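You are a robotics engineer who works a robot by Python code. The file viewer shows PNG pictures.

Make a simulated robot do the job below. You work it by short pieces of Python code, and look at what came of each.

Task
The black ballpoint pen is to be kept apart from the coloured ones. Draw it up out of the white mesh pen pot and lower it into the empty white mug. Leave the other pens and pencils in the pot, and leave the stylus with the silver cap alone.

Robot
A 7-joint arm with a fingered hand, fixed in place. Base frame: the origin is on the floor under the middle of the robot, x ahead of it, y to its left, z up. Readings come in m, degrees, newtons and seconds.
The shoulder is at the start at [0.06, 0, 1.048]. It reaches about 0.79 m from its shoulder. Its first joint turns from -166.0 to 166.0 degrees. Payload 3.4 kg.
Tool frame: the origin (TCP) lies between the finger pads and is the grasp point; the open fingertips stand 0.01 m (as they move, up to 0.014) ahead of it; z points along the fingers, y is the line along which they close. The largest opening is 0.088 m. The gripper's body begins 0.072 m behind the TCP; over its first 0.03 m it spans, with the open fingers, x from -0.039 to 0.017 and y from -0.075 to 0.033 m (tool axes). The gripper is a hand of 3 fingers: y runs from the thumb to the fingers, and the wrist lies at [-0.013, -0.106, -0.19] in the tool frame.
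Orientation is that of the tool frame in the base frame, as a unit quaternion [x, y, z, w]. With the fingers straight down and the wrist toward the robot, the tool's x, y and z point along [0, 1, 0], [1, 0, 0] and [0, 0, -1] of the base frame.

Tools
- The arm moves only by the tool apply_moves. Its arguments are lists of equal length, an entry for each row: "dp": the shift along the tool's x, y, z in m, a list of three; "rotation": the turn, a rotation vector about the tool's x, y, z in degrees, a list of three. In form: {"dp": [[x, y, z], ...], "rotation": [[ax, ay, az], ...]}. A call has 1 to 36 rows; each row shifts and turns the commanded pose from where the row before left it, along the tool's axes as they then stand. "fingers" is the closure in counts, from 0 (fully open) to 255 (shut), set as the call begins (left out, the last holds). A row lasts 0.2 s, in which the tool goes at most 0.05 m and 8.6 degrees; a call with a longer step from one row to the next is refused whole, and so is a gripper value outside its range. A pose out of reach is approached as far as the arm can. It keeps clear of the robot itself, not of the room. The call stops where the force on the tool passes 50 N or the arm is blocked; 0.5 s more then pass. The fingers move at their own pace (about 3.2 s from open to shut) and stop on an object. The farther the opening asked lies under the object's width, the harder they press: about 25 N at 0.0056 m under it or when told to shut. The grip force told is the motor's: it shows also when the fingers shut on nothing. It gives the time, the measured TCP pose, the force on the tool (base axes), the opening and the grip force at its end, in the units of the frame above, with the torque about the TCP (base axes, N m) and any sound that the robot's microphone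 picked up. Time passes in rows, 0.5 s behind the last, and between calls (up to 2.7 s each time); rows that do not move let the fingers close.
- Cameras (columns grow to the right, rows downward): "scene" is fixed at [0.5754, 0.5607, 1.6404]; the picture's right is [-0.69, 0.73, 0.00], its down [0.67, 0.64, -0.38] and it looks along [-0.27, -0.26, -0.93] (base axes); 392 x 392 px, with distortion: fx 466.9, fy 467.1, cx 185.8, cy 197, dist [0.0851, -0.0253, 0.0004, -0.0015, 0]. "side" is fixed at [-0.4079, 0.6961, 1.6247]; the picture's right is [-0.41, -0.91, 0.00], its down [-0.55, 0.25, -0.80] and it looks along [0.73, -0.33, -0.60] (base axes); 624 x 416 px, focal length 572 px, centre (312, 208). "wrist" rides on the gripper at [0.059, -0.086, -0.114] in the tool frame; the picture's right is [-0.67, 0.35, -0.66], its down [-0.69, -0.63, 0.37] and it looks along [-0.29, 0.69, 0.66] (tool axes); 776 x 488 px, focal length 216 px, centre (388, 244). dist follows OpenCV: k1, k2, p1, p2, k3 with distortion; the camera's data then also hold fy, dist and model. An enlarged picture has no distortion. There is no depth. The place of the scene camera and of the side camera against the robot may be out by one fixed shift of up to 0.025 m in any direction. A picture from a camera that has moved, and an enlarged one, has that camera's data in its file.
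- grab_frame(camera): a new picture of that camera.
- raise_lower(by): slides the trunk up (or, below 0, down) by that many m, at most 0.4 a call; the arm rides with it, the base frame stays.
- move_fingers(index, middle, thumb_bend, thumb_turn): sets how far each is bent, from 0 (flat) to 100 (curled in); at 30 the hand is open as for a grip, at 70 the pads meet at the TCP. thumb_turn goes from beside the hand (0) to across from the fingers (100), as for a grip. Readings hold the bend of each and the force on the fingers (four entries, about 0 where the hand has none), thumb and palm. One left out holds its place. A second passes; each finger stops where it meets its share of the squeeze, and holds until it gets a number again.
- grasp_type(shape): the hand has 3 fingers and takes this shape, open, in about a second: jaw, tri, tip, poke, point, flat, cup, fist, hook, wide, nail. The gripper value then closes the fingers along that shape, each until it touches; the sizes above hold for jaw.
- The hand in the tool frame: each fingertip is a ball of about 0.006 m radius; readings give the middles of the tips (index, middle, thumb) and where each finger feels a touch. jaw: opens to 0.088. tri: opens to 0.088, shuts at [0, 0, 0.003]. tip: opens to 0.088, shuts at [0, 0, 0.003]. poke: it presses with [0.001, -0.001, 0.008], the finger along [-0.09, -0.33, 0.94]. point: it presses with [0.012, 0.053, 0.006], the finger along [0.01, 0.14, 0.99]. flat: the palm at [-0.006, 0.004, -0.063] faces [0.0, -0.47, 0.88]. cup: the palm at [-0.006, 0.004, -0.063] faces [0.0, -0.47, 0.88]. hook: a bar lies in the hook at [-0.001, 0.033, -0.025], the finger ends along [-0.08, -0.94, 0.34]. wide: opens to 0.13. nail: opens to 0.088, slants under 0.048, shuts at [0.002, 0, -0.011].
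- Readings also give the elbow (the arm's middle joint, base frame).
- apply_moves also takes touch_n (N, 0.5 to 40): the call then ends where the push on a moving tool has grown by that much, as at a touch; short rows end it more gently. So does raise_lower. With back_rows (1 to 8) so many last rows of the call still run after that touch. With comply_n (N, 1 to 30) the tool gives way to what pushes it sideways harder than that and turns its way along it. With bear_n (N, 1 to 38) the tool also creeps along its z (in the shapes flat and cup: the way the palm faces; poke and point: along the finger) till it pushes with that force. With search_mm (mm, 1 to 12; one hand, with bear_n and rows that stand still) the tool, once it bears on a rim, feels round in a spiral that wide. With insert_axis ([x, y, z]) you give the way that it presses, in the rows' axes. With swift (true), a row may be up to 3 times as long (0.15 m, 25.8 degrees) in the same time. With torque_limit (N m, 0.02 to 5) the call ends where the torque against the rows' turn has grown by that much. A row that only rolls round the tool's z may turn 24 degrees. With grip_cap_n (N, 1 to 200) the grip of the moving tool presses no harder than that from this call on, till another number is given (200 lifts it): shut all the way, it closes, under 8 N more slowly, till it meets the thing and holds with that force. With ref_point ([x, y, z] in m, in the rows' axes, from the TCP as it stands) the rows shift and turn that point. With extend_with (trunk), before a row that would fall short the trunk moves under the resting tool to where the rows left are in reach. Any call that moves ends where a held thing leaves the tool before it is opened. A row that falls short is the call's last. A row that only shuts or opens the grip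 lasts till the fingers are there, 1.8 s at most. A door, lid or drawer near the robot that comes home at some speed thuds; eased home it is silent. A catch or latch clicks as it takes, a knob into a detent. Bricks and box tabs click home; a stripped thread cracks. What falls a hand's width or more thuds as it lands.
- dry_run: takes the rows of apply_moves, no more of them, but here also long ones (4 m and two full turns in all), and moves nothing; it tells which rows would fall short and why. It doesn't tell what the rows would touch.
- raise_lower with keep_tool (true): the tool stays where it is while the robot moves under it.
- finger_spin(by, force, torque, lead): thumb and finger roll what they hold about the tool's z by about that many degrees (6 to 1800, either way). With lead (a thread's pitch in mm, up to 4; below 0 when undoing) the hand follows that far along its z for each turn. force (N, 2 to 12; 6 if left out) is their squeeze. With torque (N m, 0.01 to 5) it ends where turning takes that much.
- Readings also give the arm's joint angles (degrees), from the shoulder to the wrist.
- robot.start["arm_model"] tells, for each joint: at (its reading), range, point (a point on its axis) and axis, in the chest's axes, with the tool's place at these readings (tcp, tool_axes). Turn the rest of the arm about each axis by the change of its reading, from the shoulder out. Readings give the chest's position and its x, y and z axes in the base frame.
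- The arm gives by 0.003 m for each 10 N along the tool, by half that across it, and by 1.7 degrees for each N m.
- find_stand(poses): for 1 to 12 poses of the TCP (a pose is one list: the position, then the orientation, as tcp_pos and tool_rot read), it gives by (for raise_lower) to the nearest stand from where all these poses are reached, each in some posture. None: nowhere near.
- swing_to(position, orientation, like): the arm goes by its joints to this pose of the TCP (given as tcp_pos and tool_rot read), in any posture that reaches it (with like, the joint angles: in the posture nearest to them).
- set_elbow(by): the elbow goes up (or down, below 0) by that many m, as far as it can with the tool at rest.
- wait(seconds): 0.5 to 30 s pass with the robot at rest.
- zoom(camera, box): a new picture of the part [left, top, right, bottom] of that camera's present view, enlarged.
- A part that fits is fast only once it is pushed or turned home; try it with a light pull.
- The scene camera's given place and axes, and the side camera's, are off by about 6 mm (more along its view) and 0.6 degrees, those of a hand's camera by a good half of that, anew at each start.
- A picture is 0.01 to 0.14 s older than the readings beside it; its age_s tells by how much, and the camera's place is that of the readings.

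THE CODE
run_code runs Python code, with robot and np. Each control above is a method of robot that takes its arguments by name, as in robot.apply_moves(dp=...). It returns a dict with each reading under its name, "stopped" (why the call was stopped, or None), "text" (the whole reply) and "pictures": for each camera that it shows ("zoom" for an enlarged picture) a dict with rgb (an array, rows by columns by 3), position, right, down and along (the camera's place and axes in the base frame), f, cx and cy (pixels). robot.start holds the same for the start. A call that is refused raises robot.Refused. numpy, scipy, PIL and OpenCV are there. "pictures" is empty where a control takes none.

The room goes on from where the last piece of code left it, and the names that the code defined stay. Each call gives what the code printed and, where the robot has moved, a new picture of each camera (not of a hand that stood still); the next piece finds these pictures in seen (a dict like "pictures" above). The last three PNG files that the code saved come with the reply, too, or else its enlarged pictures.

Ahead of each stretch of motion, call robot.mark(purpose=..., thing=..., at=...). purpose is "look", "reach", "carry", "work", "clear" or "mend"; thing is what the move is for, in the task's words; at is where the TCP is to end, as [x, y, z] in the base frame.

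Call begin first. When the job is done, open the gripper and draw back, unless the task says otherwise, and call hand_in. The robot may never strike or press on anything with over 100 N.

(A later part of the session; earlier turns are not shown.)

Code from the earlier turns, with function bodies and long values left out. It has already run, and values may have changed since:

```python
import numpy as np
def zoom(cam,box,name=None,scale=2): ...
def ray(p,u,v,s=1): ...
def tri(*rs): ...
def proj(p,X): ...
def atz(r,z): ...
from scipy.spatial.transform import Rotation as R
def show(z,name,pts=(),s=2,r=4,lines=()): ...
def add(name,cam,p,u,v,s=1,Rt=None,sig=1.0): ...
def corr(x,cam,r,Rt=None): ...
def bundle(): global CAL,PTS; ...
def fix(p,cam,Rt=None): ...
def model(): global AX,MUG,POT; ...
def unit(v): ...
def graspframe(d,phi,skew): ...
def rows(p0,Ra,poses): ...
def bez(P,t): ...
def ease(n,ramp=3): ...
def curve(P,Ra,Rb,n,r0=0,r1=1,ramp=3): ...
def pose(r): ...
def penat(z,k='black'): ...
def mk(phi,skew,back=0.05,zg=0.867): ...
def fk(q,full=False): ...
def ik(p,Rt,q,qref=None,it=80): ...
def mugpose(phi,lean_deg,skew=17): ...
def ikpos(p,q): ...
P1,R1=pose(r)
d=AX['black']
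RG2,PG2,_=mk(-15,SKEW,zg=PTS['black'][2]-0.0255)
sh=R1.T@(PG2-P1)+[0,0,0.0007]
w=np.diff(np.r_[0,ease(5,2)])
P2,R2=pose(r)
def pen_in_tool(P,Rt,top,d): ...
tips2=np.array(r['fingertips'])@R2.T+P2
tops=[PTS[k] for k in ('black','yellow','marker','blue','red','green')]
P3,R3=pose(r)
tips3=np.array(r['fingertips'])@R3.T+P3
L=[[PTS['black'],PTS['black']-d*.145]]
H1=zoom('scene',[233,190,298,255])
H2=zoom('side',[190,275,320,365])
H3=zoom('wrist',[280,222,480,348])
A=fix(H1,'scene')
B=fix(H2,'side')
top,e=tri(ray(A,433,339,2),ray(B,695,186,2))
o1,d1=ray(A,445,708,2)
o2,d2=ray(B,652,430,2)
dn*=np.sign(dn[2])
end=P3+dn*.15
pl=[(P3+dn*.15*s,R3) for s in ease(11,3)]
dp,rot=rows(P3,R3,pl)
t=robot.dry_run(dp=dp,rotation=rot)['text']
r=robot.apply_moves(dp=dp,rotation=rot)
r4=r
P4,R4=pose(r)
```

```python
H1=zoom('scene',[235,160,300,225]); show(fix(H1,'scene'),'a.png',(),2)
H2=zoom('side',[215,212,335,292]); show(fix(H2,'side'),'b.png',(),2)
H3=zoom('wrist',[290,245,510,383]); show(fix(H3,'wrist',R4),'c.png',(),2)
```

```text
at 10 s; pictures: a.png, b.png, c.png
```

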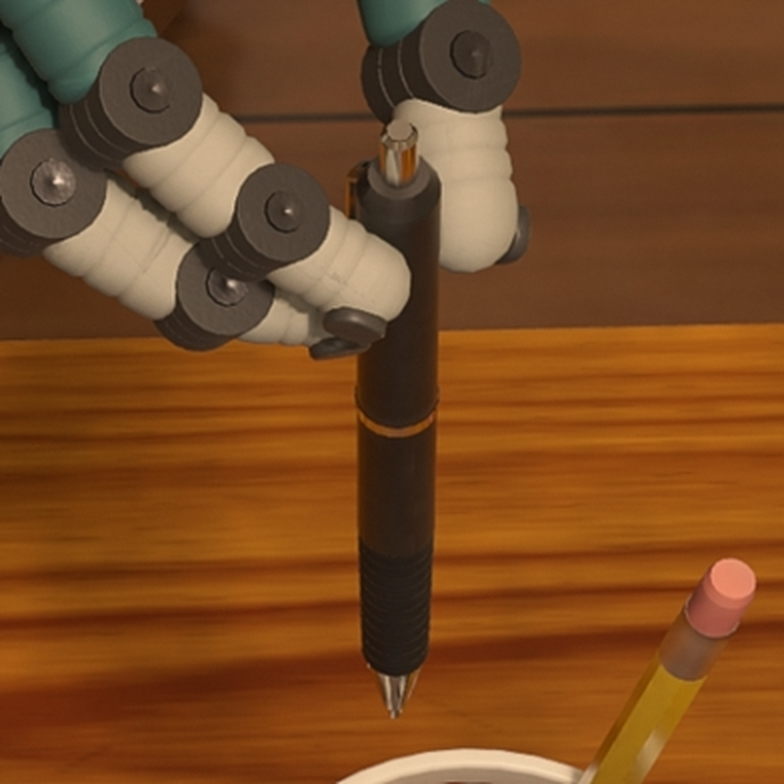

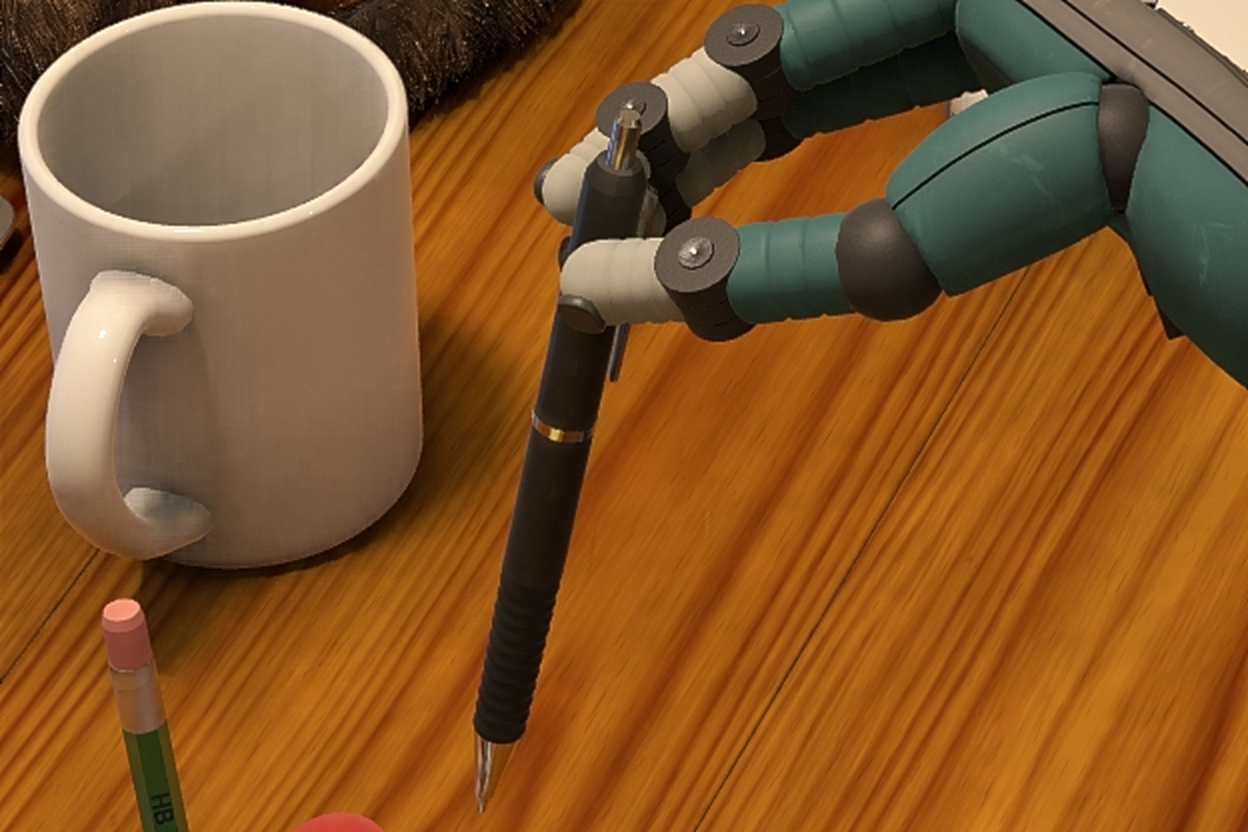

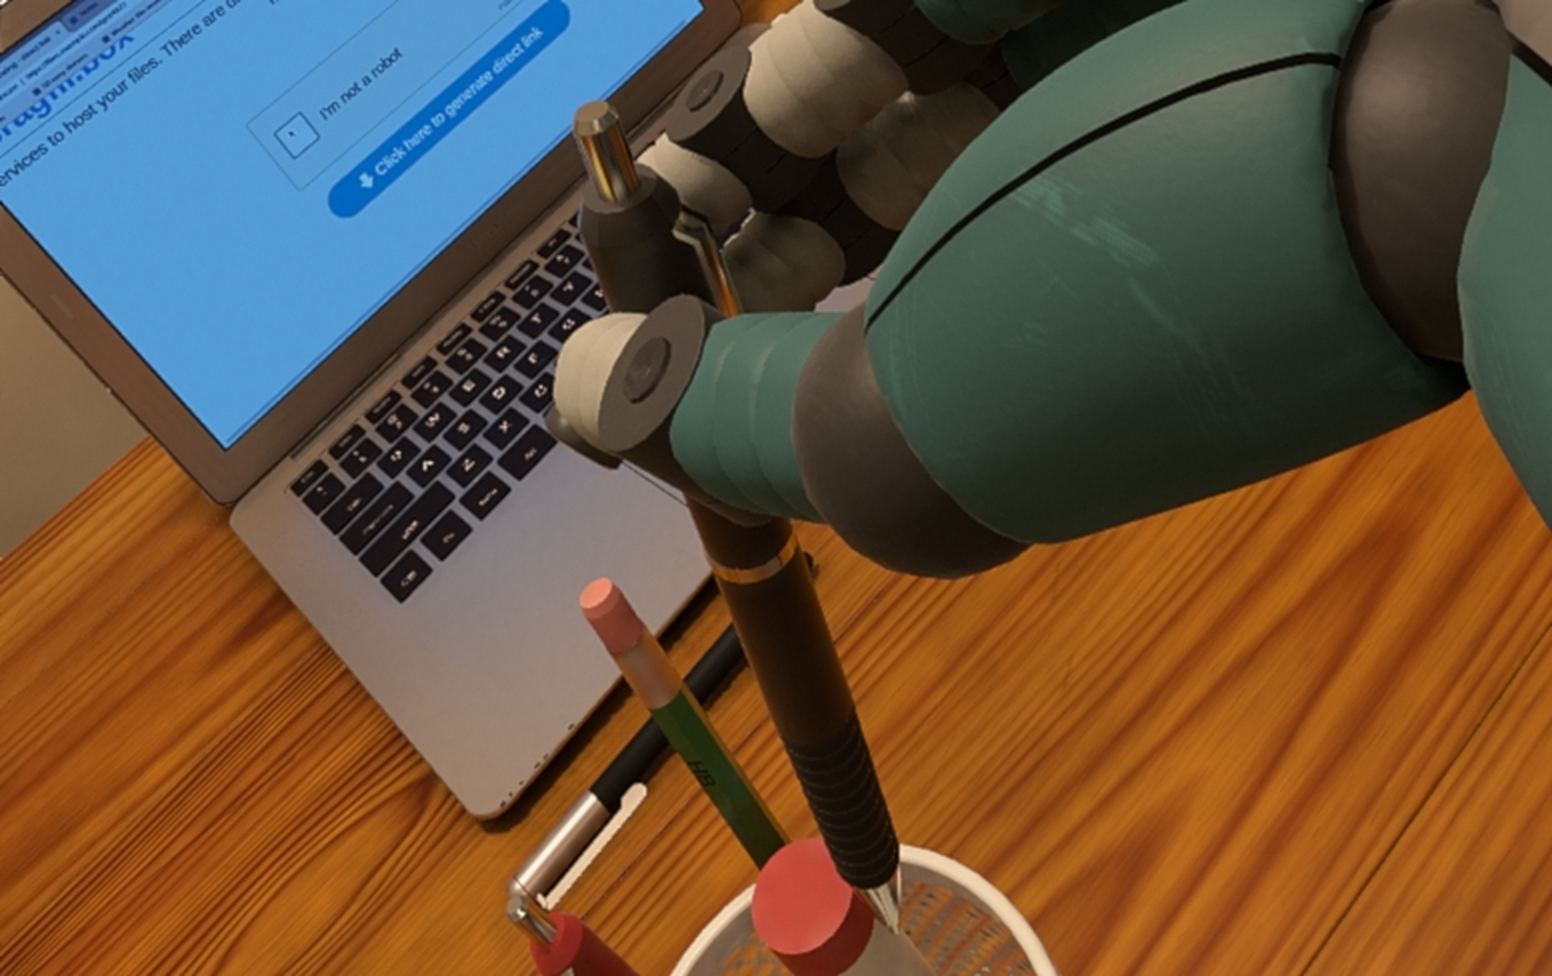

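```python
A=fix(H1,'scene');B=fix(H2,'side')
top,e1=tri(ray(A,398,131,2),ray(B,629,116,2)); tip,e2=tri(ray(A,394,716,2),ray(B,480,811,2))
print(top,tip,e1[0],e2[0],np.linalg.norm(top-tip))
TOPt=R4.T@(top-P4); TIPt=R4.T@(tip-P4); Dt=unit(TOPt-TIPt); print(TOPt,TIPt,Dt,R4@Dt)
def align(Ra,dw):
    a=Ra@Dt; ax=np.cross(a,dw); return R.from_rotvec(unit(ax)*np.arctan2(np.linalg.norm(ax),a@dw)).as_matrix()@Ra
q4=np.array(r4['joint angles'])
for yaw in (0,-15,-30):
  for lean in (-13,0,13):
    az=np.radians(75+yaw) if lean>=0 else np.radians(95+yaw); l=np.radians(lean)
    dw=np.array([np.cos(az)*np.sin(l),np.sin(az)*np.sin(l),np.cos(l)])
    RM=align(R.from_euler('z',yaw,degrees=True).as_matrix()@R4,dw)
    PM=np.array([MUG[0],MUG[1],.755])-RM@TIPt
    q=q4.copy(); out=[]
    for p,rr in curve([P4,PM+dw*.12],R4,RM,8): q,e=ik(p,rr,q)
    qa=q.copy(); q,e=ik(PM,RM,q)
    print(yaw,lean,'rot',np.degrees(R.from_matrix(R4.T@RM).magnitude()).round(),qa.round(),q.round(),'wrist',PM+RM@[-.013,-.106,-.19])
```

```text
[0.2828 0.4646 1.0403] [0.2852 0.4964 0.9009] [ 0.  0. -0.] [ 0.      0.0001 -0.    ] 0.14301876570546793
[ 0.0219 -0.0012 -0.0095] [-0.1044 -0.0117  0.0568] [ 0.8831  0.0735 -0.4634] [-0.0161 -0.2224  0.9748]
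0 -13 rot 2.0 [-28.  40.   9.  96.  -2. -34.  76.] [-32.  61.   8.  85.   1. -43.  73.] wrist [0.41   0.2782 0.909 ]
0 0 rot 13.0 [-39.  42.   5.  84.  29. -20.  41.] [-34.  59.  12.  81.  17. -32.  47.] wrist [0.406  0.3177 0.9432]
0 13 rot 26.0 [-41.  54.  10.  57. 110. -20. -50.] [-48.  61.  -5.  67.  56. -14.  16.] wrist [0.4189 0.3622 0.9783]
-15 -13 rot 15.0 [-39.  38.   6.  99.  35. -41.  54.] [-41.  60.   7.  86.  31. -49.  58.] wrist [0.3676 0.322  0.909 ]
-15 0 rot 20.0 [-45.  44.   5.  81.  65. -33.  14.] [-46.  60.   5.  77.  50. -39.  33.] wrist [0.374  0.3611 0.9432]
-15 13 rot 29.0 [-44.  61.  15.  46. 103. -39. -42.] [-49.  65.   2.  60.  86. -31. -10.] wrist [0.3979 0.4008 0.9783]
-30 -13 rot 30.0 [-46.  41.   8.  94.  61. -54.  38.] [-48.  64.   7.  78.  56. -57.  45.] wrist [0.338  0.3752 0.909 ]
-30 0 rot 33.0 [-48.  50.  10.  71.  82. -51.   3.] [-51.  66.   6.  66.  73. -51.  18.] wrist [0.3543 0.4114 0.9432]
-30 13 rot 39.0 [-52.  83.  19.   4. 107. -60. -53.] [-164.  118.   30.    2.  114. -115. -172.] wrist [0.3877 0.4435 0.9783]
at 10 s; pictures: none, as the robot has not moved
```

```python
RM=R.from_euler('z',-10,degrees=True).as_matrix()@R4
dw=RM@Dt; h=unit([dw[0],dw[1],0])
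tipM=np.array([MUG[0],MUG[1],0])+h*0.003
def tcp_at(z): return tipM+[0,0,z]-RM@TIPt
Pt=tcp_at(.91); Pe=tcp_at(.775)
pl=curve([P4,P4+(Pt-P4)*.55,Pt,Pt,tcp_at(.88),Pe],R4,RM,20,0,.65,ramp=4)
th=np.linspace(0,2*np.pi,90); rim=np.c_[MUG[0]+MUG[3]*np.cos(th),MUG[1]+MUG[3]*np.sin(th),np.full(90,MUG[2])]
cl=[]
for p,rr in pl:
    pts=np.array([p+rr@(TIPt+(TOPt-TIPt)*s) for s in np.linspace(0,1,60)])
    cl.append(np.linalg.norm(pts[:,None]-rim[None],axis=2).min()-.0075); print(pts[0],round(cl[-1],4))
dp,rot=rows(P4,R4,pl)
t=robot.dry_run(dp=dp+[(RM.T@[0,0,-.03]).tolist()],rotation=rot+[[0,0,0]])['text'];print(t)
assert t.startswith('every') and min(cl)>.008
robot.mark(purpose='carry',thing='black ballpoint pen',at=tcp_at(.755).tolist())
r=robot.apply_moves(dp=dp,rotation=rot); print(r['text']); r5=r
P5,R5=pose(r)
L=[[P5+R5@TOPt,P5+R5@TIPt]]; print(L)
H1=zoom('scene',[95,280,185,370]); show(fix(H1,'scene'),'a.png',L[0],2)
H2=zoom('side',[180,185,310,272]); show(fix(H2,'side'),'b.png',L[0],2)
H3=zoom('wrist',[250,235,550,424]); show(fix(H3,'wrist',R5),'c.png',L[0],2)
```

```text
[0.2892 0.4958 0.901 ] 0.2294
[0.2991 0.4945 0.9014] 0.2198
[0.3147 0.4923 0.9019] 0.2047
[0.3362 0.4892 0.9026] 0.1842
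[0.3594 0.486  0.9034] 0.1623
[0.3826 0.4827 0.9041] 0.1409
[0.4058 0.4794 0.9048] 0.1202
[0.429  0.4761 0.9054] 0.1005
[0.4522 0.4728 0.9058] 0.0825
[0.4754 0.4695 0.9057] 0.0672
[0.4986 0.4661 0.9048] 0.0562
[0.5215 0.4628 0.9017] 0.0506
[0.5419 0.4599 0.8918] 0.0466
[0.5514 0.4586 0.8713] 0.0361
[0.5536 0.4582 0.8485] 0.0277
[0.5541 0.4582 0.8255] 0.0227
[0.5542 0.4582 0.8043] 0.018
[0.5542 0.4582 0.7888] 0.0145
[0.5542 0.4582 0.779 ] 0.0123
[0.5542 0.4582 0.775 ] 0.0114
every row is in reach
fingertips at the last pose, as now bent (base frame): [[0.557, 0.43, 0.865], [0.555, 0.427, 0.852], [0.541, 0.436, 0.86]]
clock: 14.7
tcp_pos: [0.5498, 0.429, 0.8912]
tool_rot: [0.664, 0.432, 0.521, -0.317]
ft_force: [0.5, -0.1, -0.7]
ft_torque: [0.03, -0.06, 0.02]
opening: 0.0035
gripper_force: 8.6
shape: jaw
bend: [70.0, 70.0, 66.0, 100.0]
finger forces: [3.9, 4.2, 0.1, 0.0, 8.0, 0.0]
fingertips: [[0.005, 0.0058, 0.0031], [-0.0088, 0.0047, 0.0037], [-0.0002, -0.0106, 0.0033]]
touch: [[0.0041, 0.0015, 0.0022], [-0.0083, 0.002, 0.0036], [-0.0002, -0.0071, 0.0032]]
joint angles: [-38.3, 56.6, 7.4, 89.9, 22.1, -49.0, 61.6]
elbow: [0.2433, 0.1494, 1.1621]
joints allow a turn about the tool's z of: [50.0, -350.0]
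trunk travel left (down, up): [-0.521, 0.069]
chest position: [-0.0004, 0.0013, 1.0477]
chest axes: [[1.0, 0.0, 0.0002], [0.0, 1.0, -0.0012], [-0.0002, 0.0012, 1.0]]
[[array([0.5466, 0.4265, 0.9147]), array([0.5543, 0.458 , 0.7754])]]
at 15 s; pictures: scene, wrist, side, a.png, b.png, c.png
```

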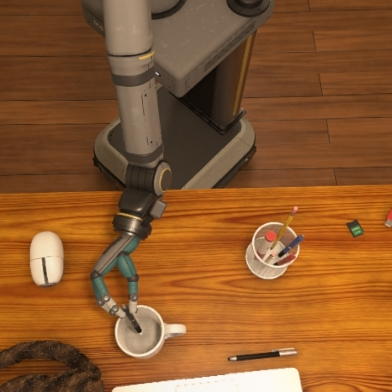

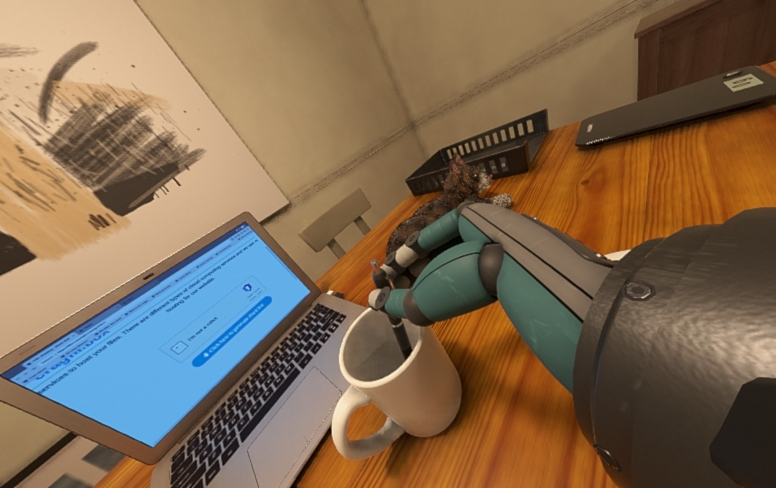

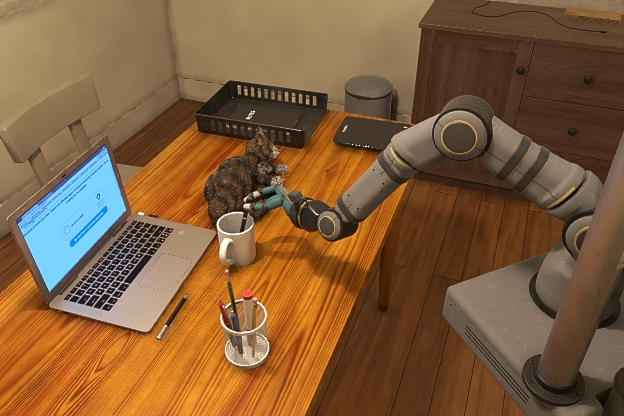

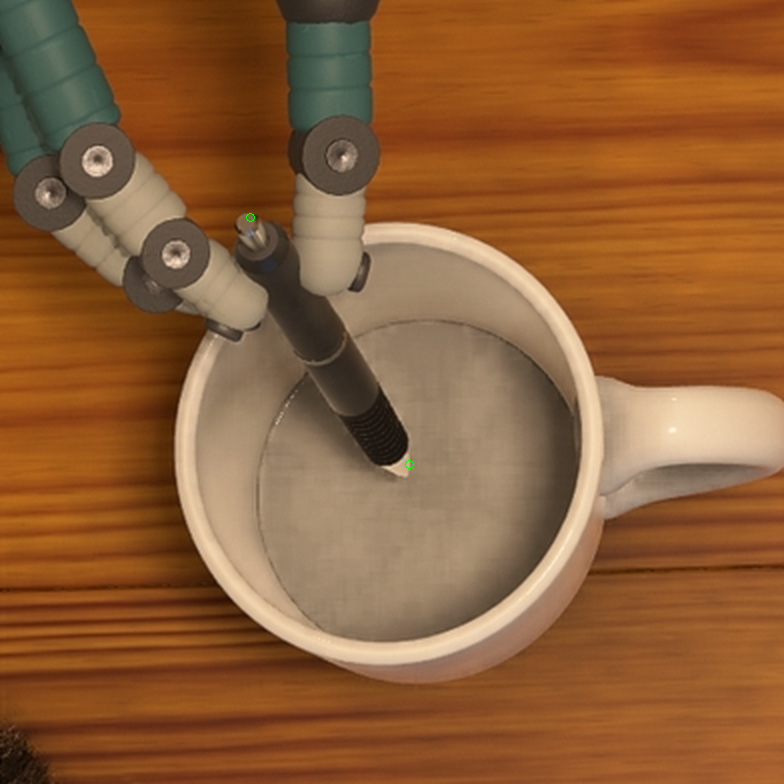

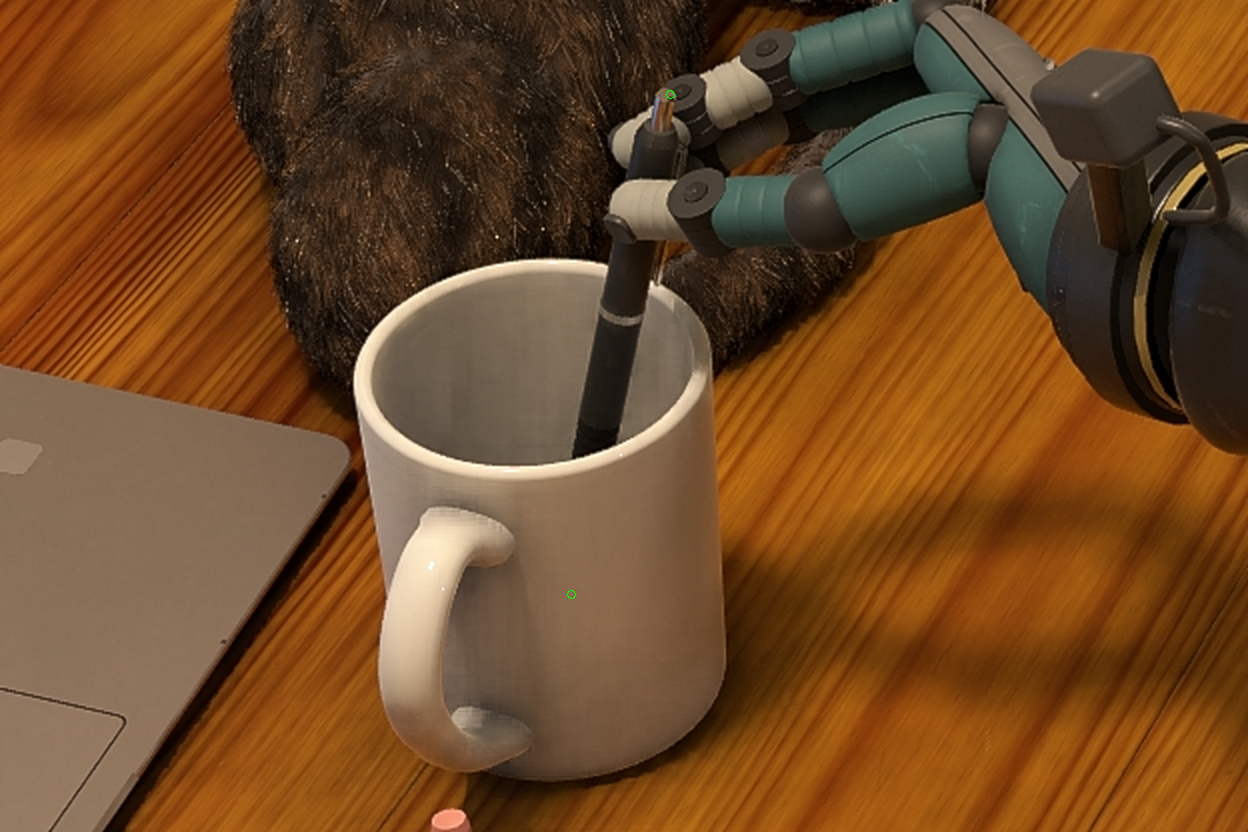

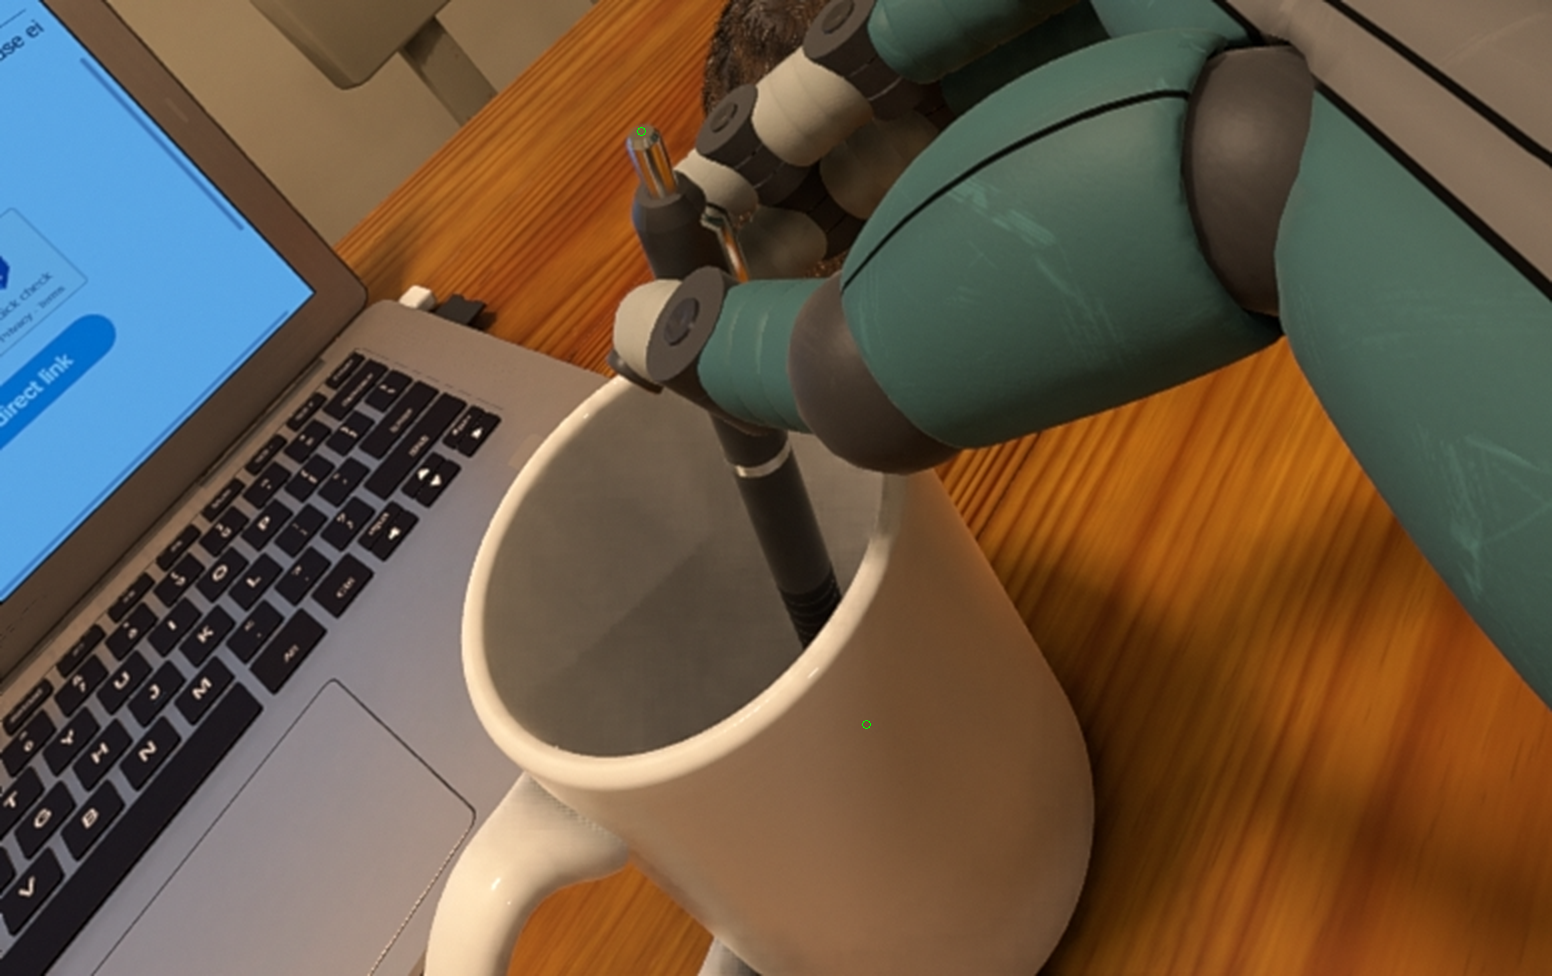

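```python
step=R5.T@(np.array([0,0,-0.003])+h*0.00025)
r=robot.apply_moves(dp=[step.tolist()]*8,rotation=[[0,0,0]]*8,touch_n=1.5); print(r['text'],r['stopped']); r6=r
P6,R6=pose(r)
L=[[P6+R6@TOPt,P6+R6@TIPt]]; print(L)
H1=zoom('scene',[95,280,185,370]); show(fix(H1,'scene'),'a.png',L[0],2)
H2=zoom('side',[180,185,310,272]); show(fix(H2,'side'),'b.png',L[0],2)
H3=zoom('wrist',[250,235,550,424]); show(fix(H3,'wrist',R6),'c.png',L[0],2)
```

```text
clock: 17.0
tcp_pos: [0.5497, 0.4269, 0.8708]
tool_rot: [0.664, 0.432, 0.521, -0.317]
ft_force: [0.1, 0.1, 0.5]
ft_torque: [0.02, 0.03, -0.01]
opening: 0.0042
gripper_force: 8.1
shape: jaw
bend: [70.0, 71.0, 66.0, 100.0]
finger forces: [3.3, 5.3, 0.1, 0.1, 8.3, 0.0]
fingertips: [[0.005, 0.0058, 0.0031], [-0.0088, 0.0047, 0.0037], [-0.0004, -0.0123, 0.0029]]
touch: [[0.0034, 0.0025, 0.0006], [-0.0079, 0.0006, 0.0039], [-0.0016, -0.0092, 0.0025]]
joint angles: [-38.0, 59.8, 7.4, 88.5, 20.8, -50.6, 62.5]
elbow: [0.2493, 0.1534, 1.1475]
joints allow a turn about the tool's z of: [50.0, -350.0]
trunk travel left (down, up): [-0.521, 0.069]
chest position: [-0.0004, 0.0012, 1.0477]
chest axes: [[1.0, 0.0, 0.0002], [0.0, 1.0, -0.0012], [-0.0002, 0.0012, 1.0]]
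stopped in row 8: the force on the tool changed by as much as was asked; the commanded pose now lies on the row's line, as far along as the tool got stopped in row 8: the force on the tool changed by as much as was asked; the commanded pose now lies on the row's line, as far along as the tool got
[[array([0.5465, 0.4244, 0.8943]), array([0.5542, 0.4559, 0.755 ])]]
at 17 s; pictures: scene, wrist, side, a.png, b.png, c.png
```

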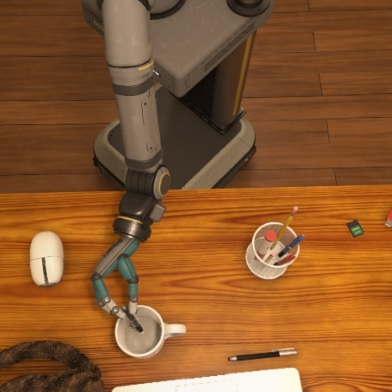

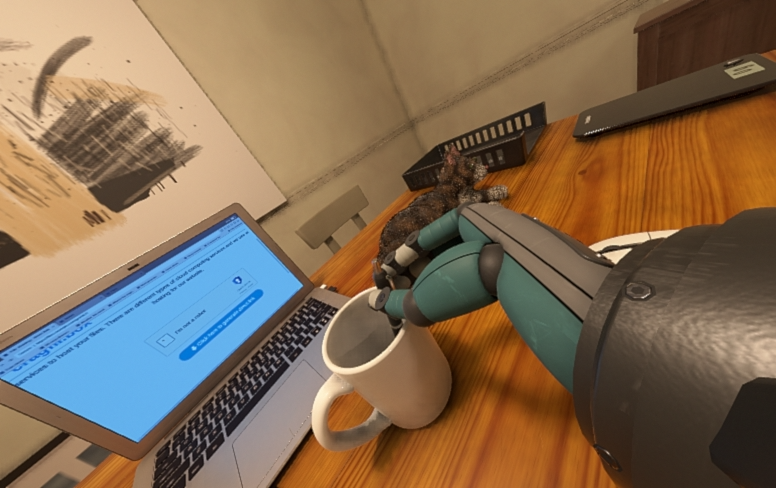

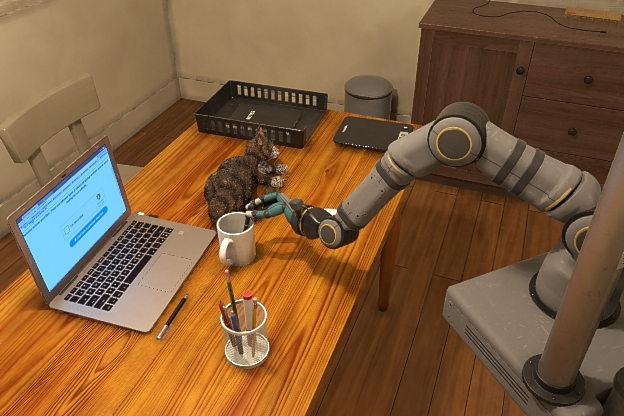

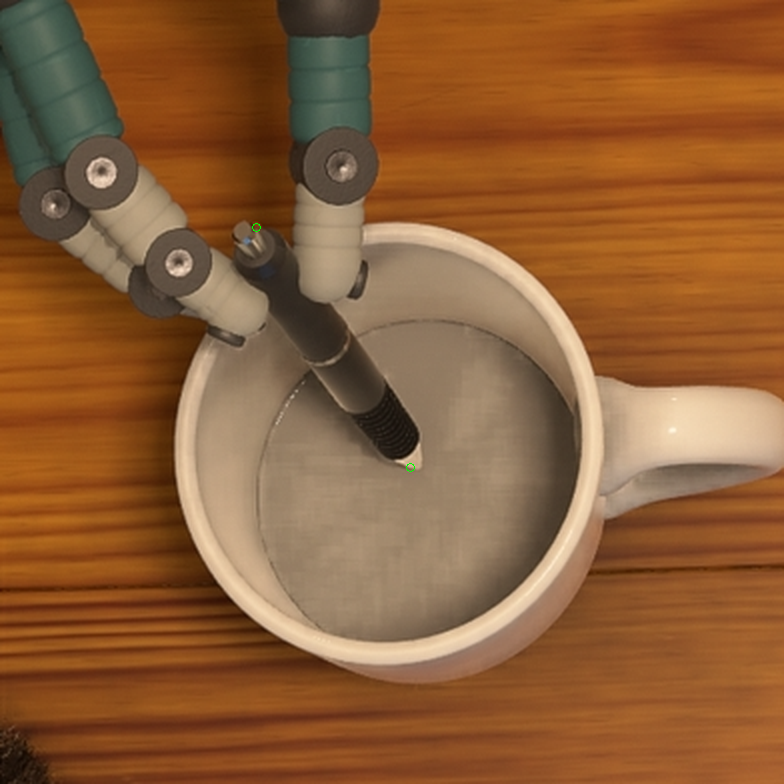

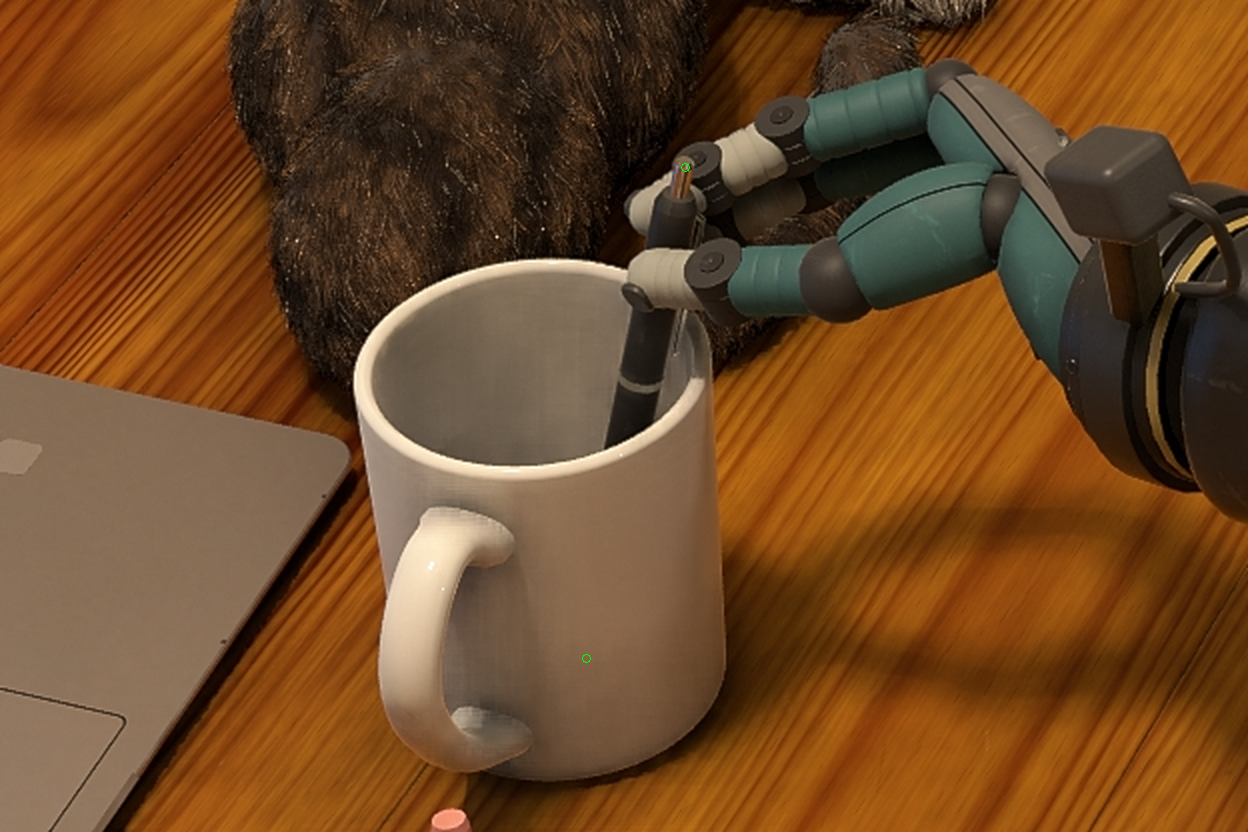

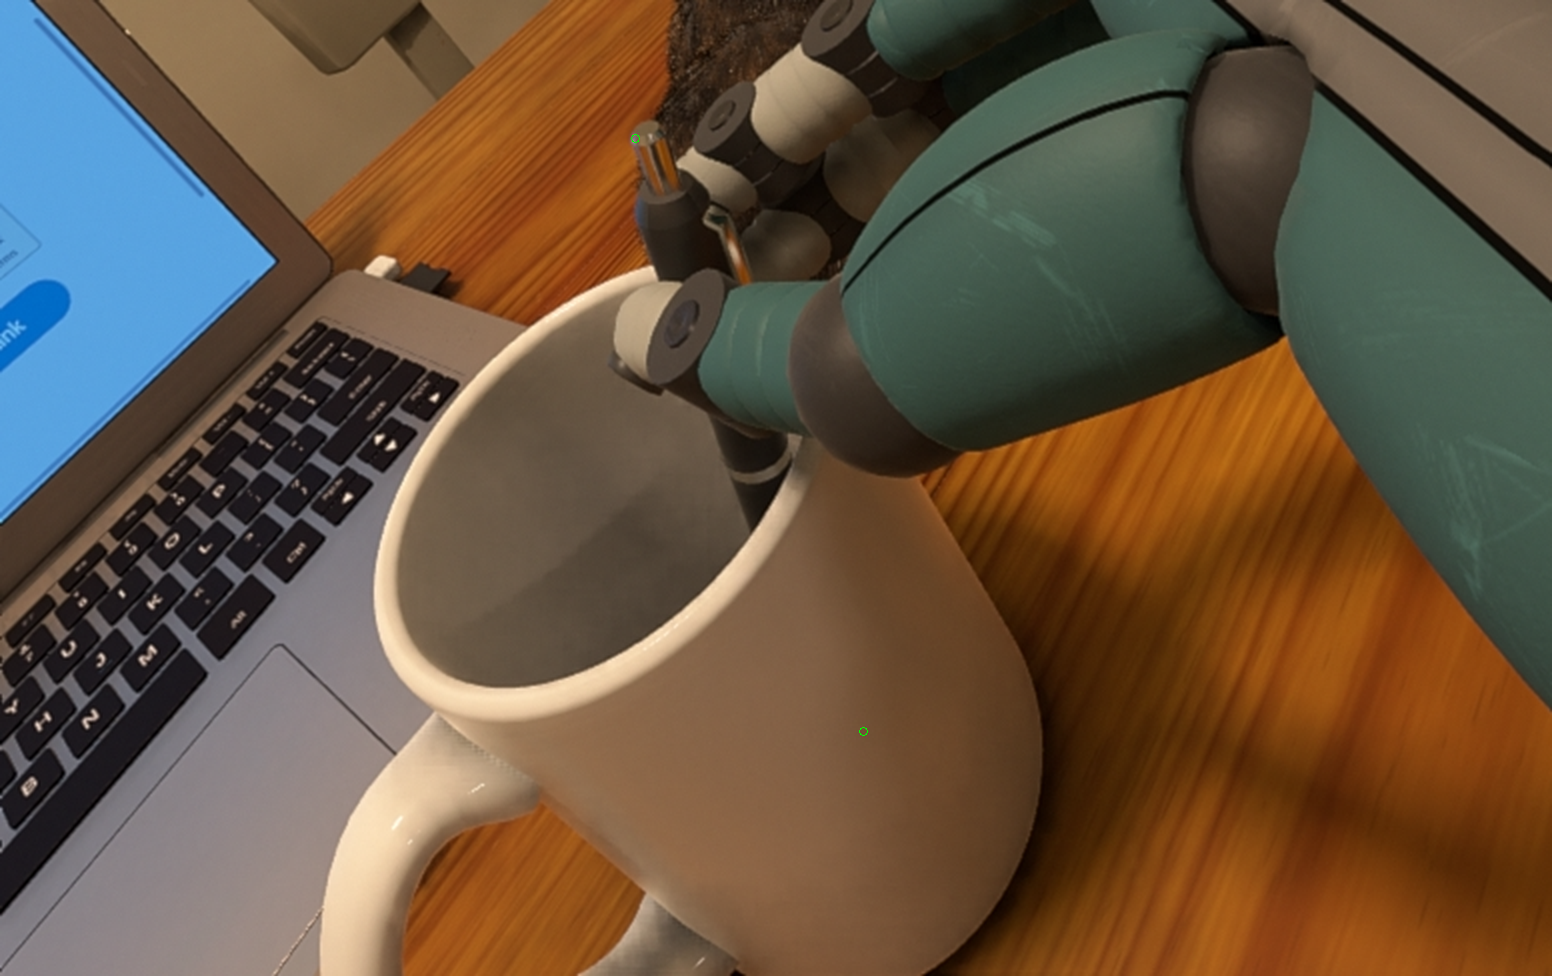

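```python
END=P6-R6[:,2]*0.11+[0,0,0.08]
robot.mark(purpose='clear',thing='black ballpoint pen',at=END.tolist())
r=robot.apply_moves(dp=[[0,0,0]],rotation=[[0,0,0]],fingers=135); print(r['text']); r7=r
P7,R7=pose(r)
H1=zoom('scene',[95,280,185,370]); show(fix(H1,'scene'),'a.png',(),2)
H2=zoom('side',[180,185,310,272]); show(fix(H2,'side'),'b.png',(),2)
```

```text
clock: 19.1
tcp_pos: [0.5496, 0.4268, 0.8709]
tool_rot: [0.664, 0.432, 0.521, -0.317]
ft_force: [-0.5, 0.5, -0.3]
mean force: [0.03, -0.1, 0.06]
ft_torque: [0.01, 0.02, 0.0]
opening: 0.0412
gripper_force: 0.0
shape: jaw
bend: [51.0, 51.0, 51.0, 100.0]
finger forces: [0.0, 0.1, 0.0, 0.0, 0.0, 0.0]
fingertips: [[0.0044, 0.0268, 0.0018], [-0.0093, 0.0256, 0.0038], [0.0, -0.0282, 0.0028]]
joint angles: [-38.0, 59.8, 7.4, 88.5, 20.8, -50.6, 62.6]
elbow: [0.2473, 0.1508, 1.1481]
joints allow a turn about the tool's z of: [50.0, -350.0]
trunk travel left (down, up): [-0.521, 0.069]
chest position: [-0.0004, 0.0013, 1.0477]
chest axes: [[1.0, 0.0, 0.0001], [0.0, 1.0, -0.0012], [-0.0001, 0.0012, 1.0]]
at 19 s; pictures: scene, wrist, side, a.png, b.png
```

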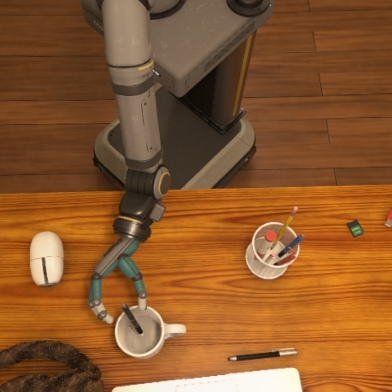

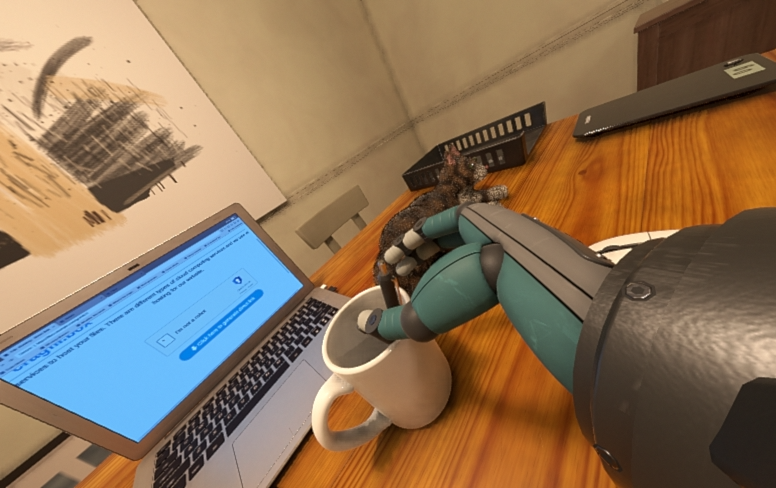

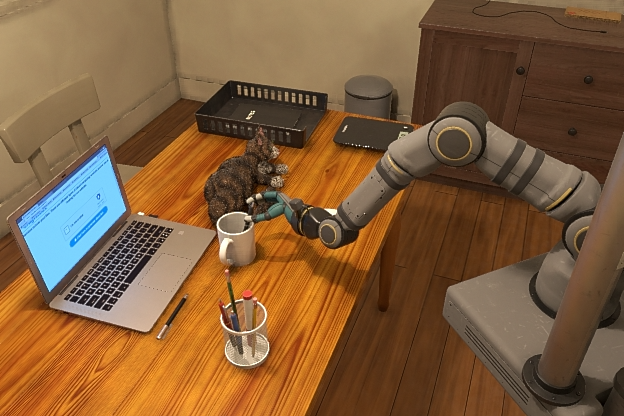

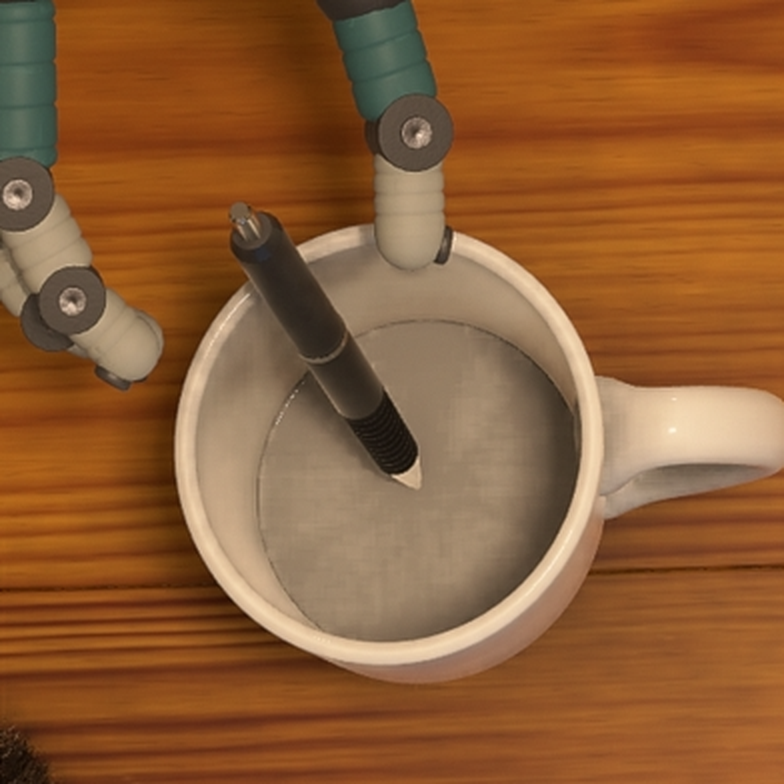

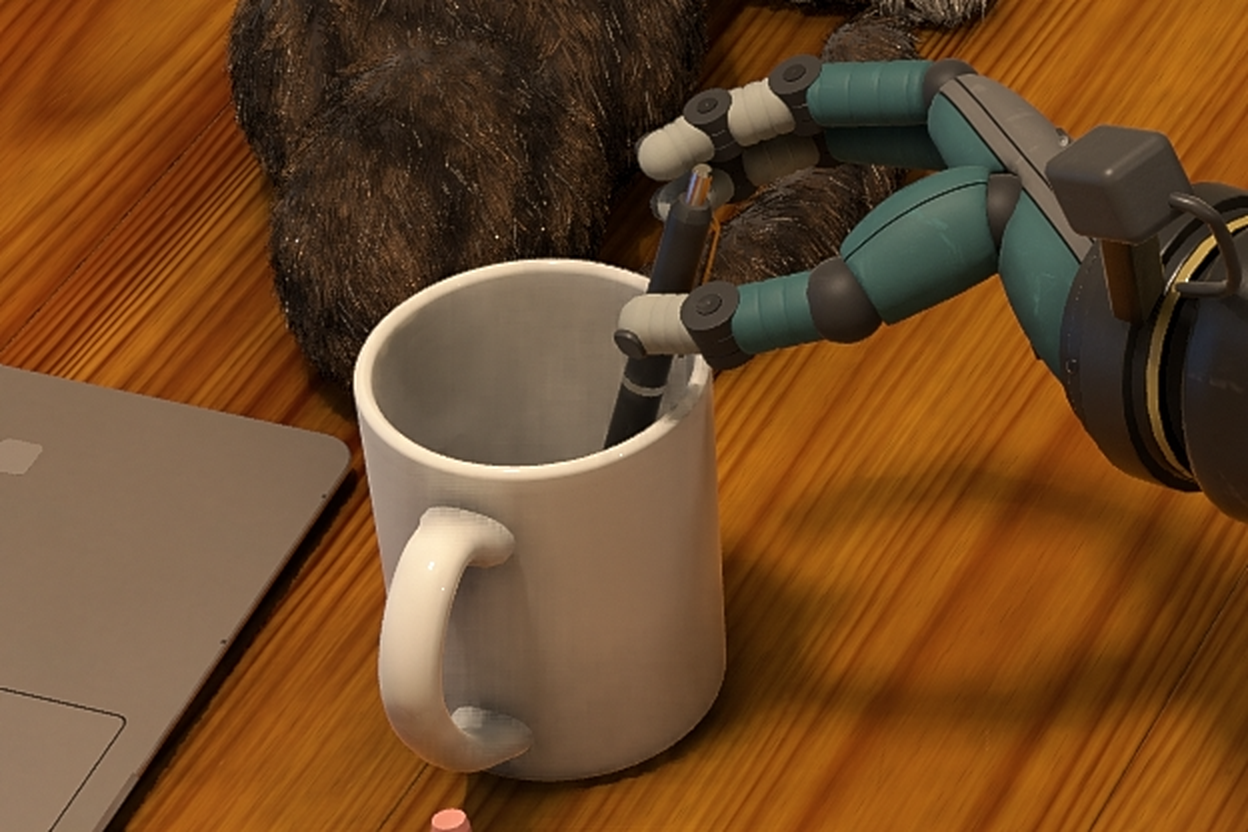

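```python
pl=curve([P7,P7-R7[:,2]*0.06+[0,0,0.02],END],R7,R7,8)
dp,rot=rows(P7,R7,pl)
t=robot.dry_run(dp=dp,rotation=rot)['text'];print(t); assert t.startswith('every')
r=robot.apply_moves(dp=dp,rotation=rot,fingers=0); print(r['text'])
H1=zoom('scene',[100,175,317,392]); show(H1,'a.png',(),2)
H2=zoom('side',[100,190,380,377]); show(H2,'b.png',(),2)
H3=zoom('scene',[235,200,315,280]); show(fix(H3,'scene'),'c.png',tops[1:],2)
```

```text
every row is in reach
fingertips at the last pose, as now bent (base frame): [[0.53, 0.323, 0.985], [0.528, 0.321, 0.971], [0.479, 0.346, 0.978]]
clock: 21.1
tcp_pos: [0.5034, 0.3301, 0.9804]
tool_rot: [0.665, 0.433, 0.52, -0.318]
ft_force: [-0.3, -0.3, 0.0]
ft_torque: [-0.01, 0.02, 0.0]
opening: 0.0807
gripper_force: 0.1
shape: jaw
bend: [30.0, 30.0, 35.0, 97.0]
finger forces: [0.0, 0.0, 0.1, 0.1, 0.0, 0.0]
fingertips: [[0.0052, 0.0501, 0.0023], [-0.0085, 0.05, 0.0026], [0.0002, -0.0502, 0.0008]]
joint angles: [-30.1, 27.5, 8.0, 122.1, 14.4, -50.0, 68.8]
elbow: [0.1874, 0.0797, 1.2614]
joints allow a turn about the tool's z of: [230.0, -360.0]
trunk travel left (down, up): [-0.521, 0.069]
chest position: [-0.0006, 0.0009, 1.0477]
chest axes: [[1.0, 0.0, 0.0004], [0.0, 1.0, -0.0009], [-0.0004, 0.0009, 1.0]]
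at 22 s; pictures: scene, wrist, side, a.png, b.png, c.png
```

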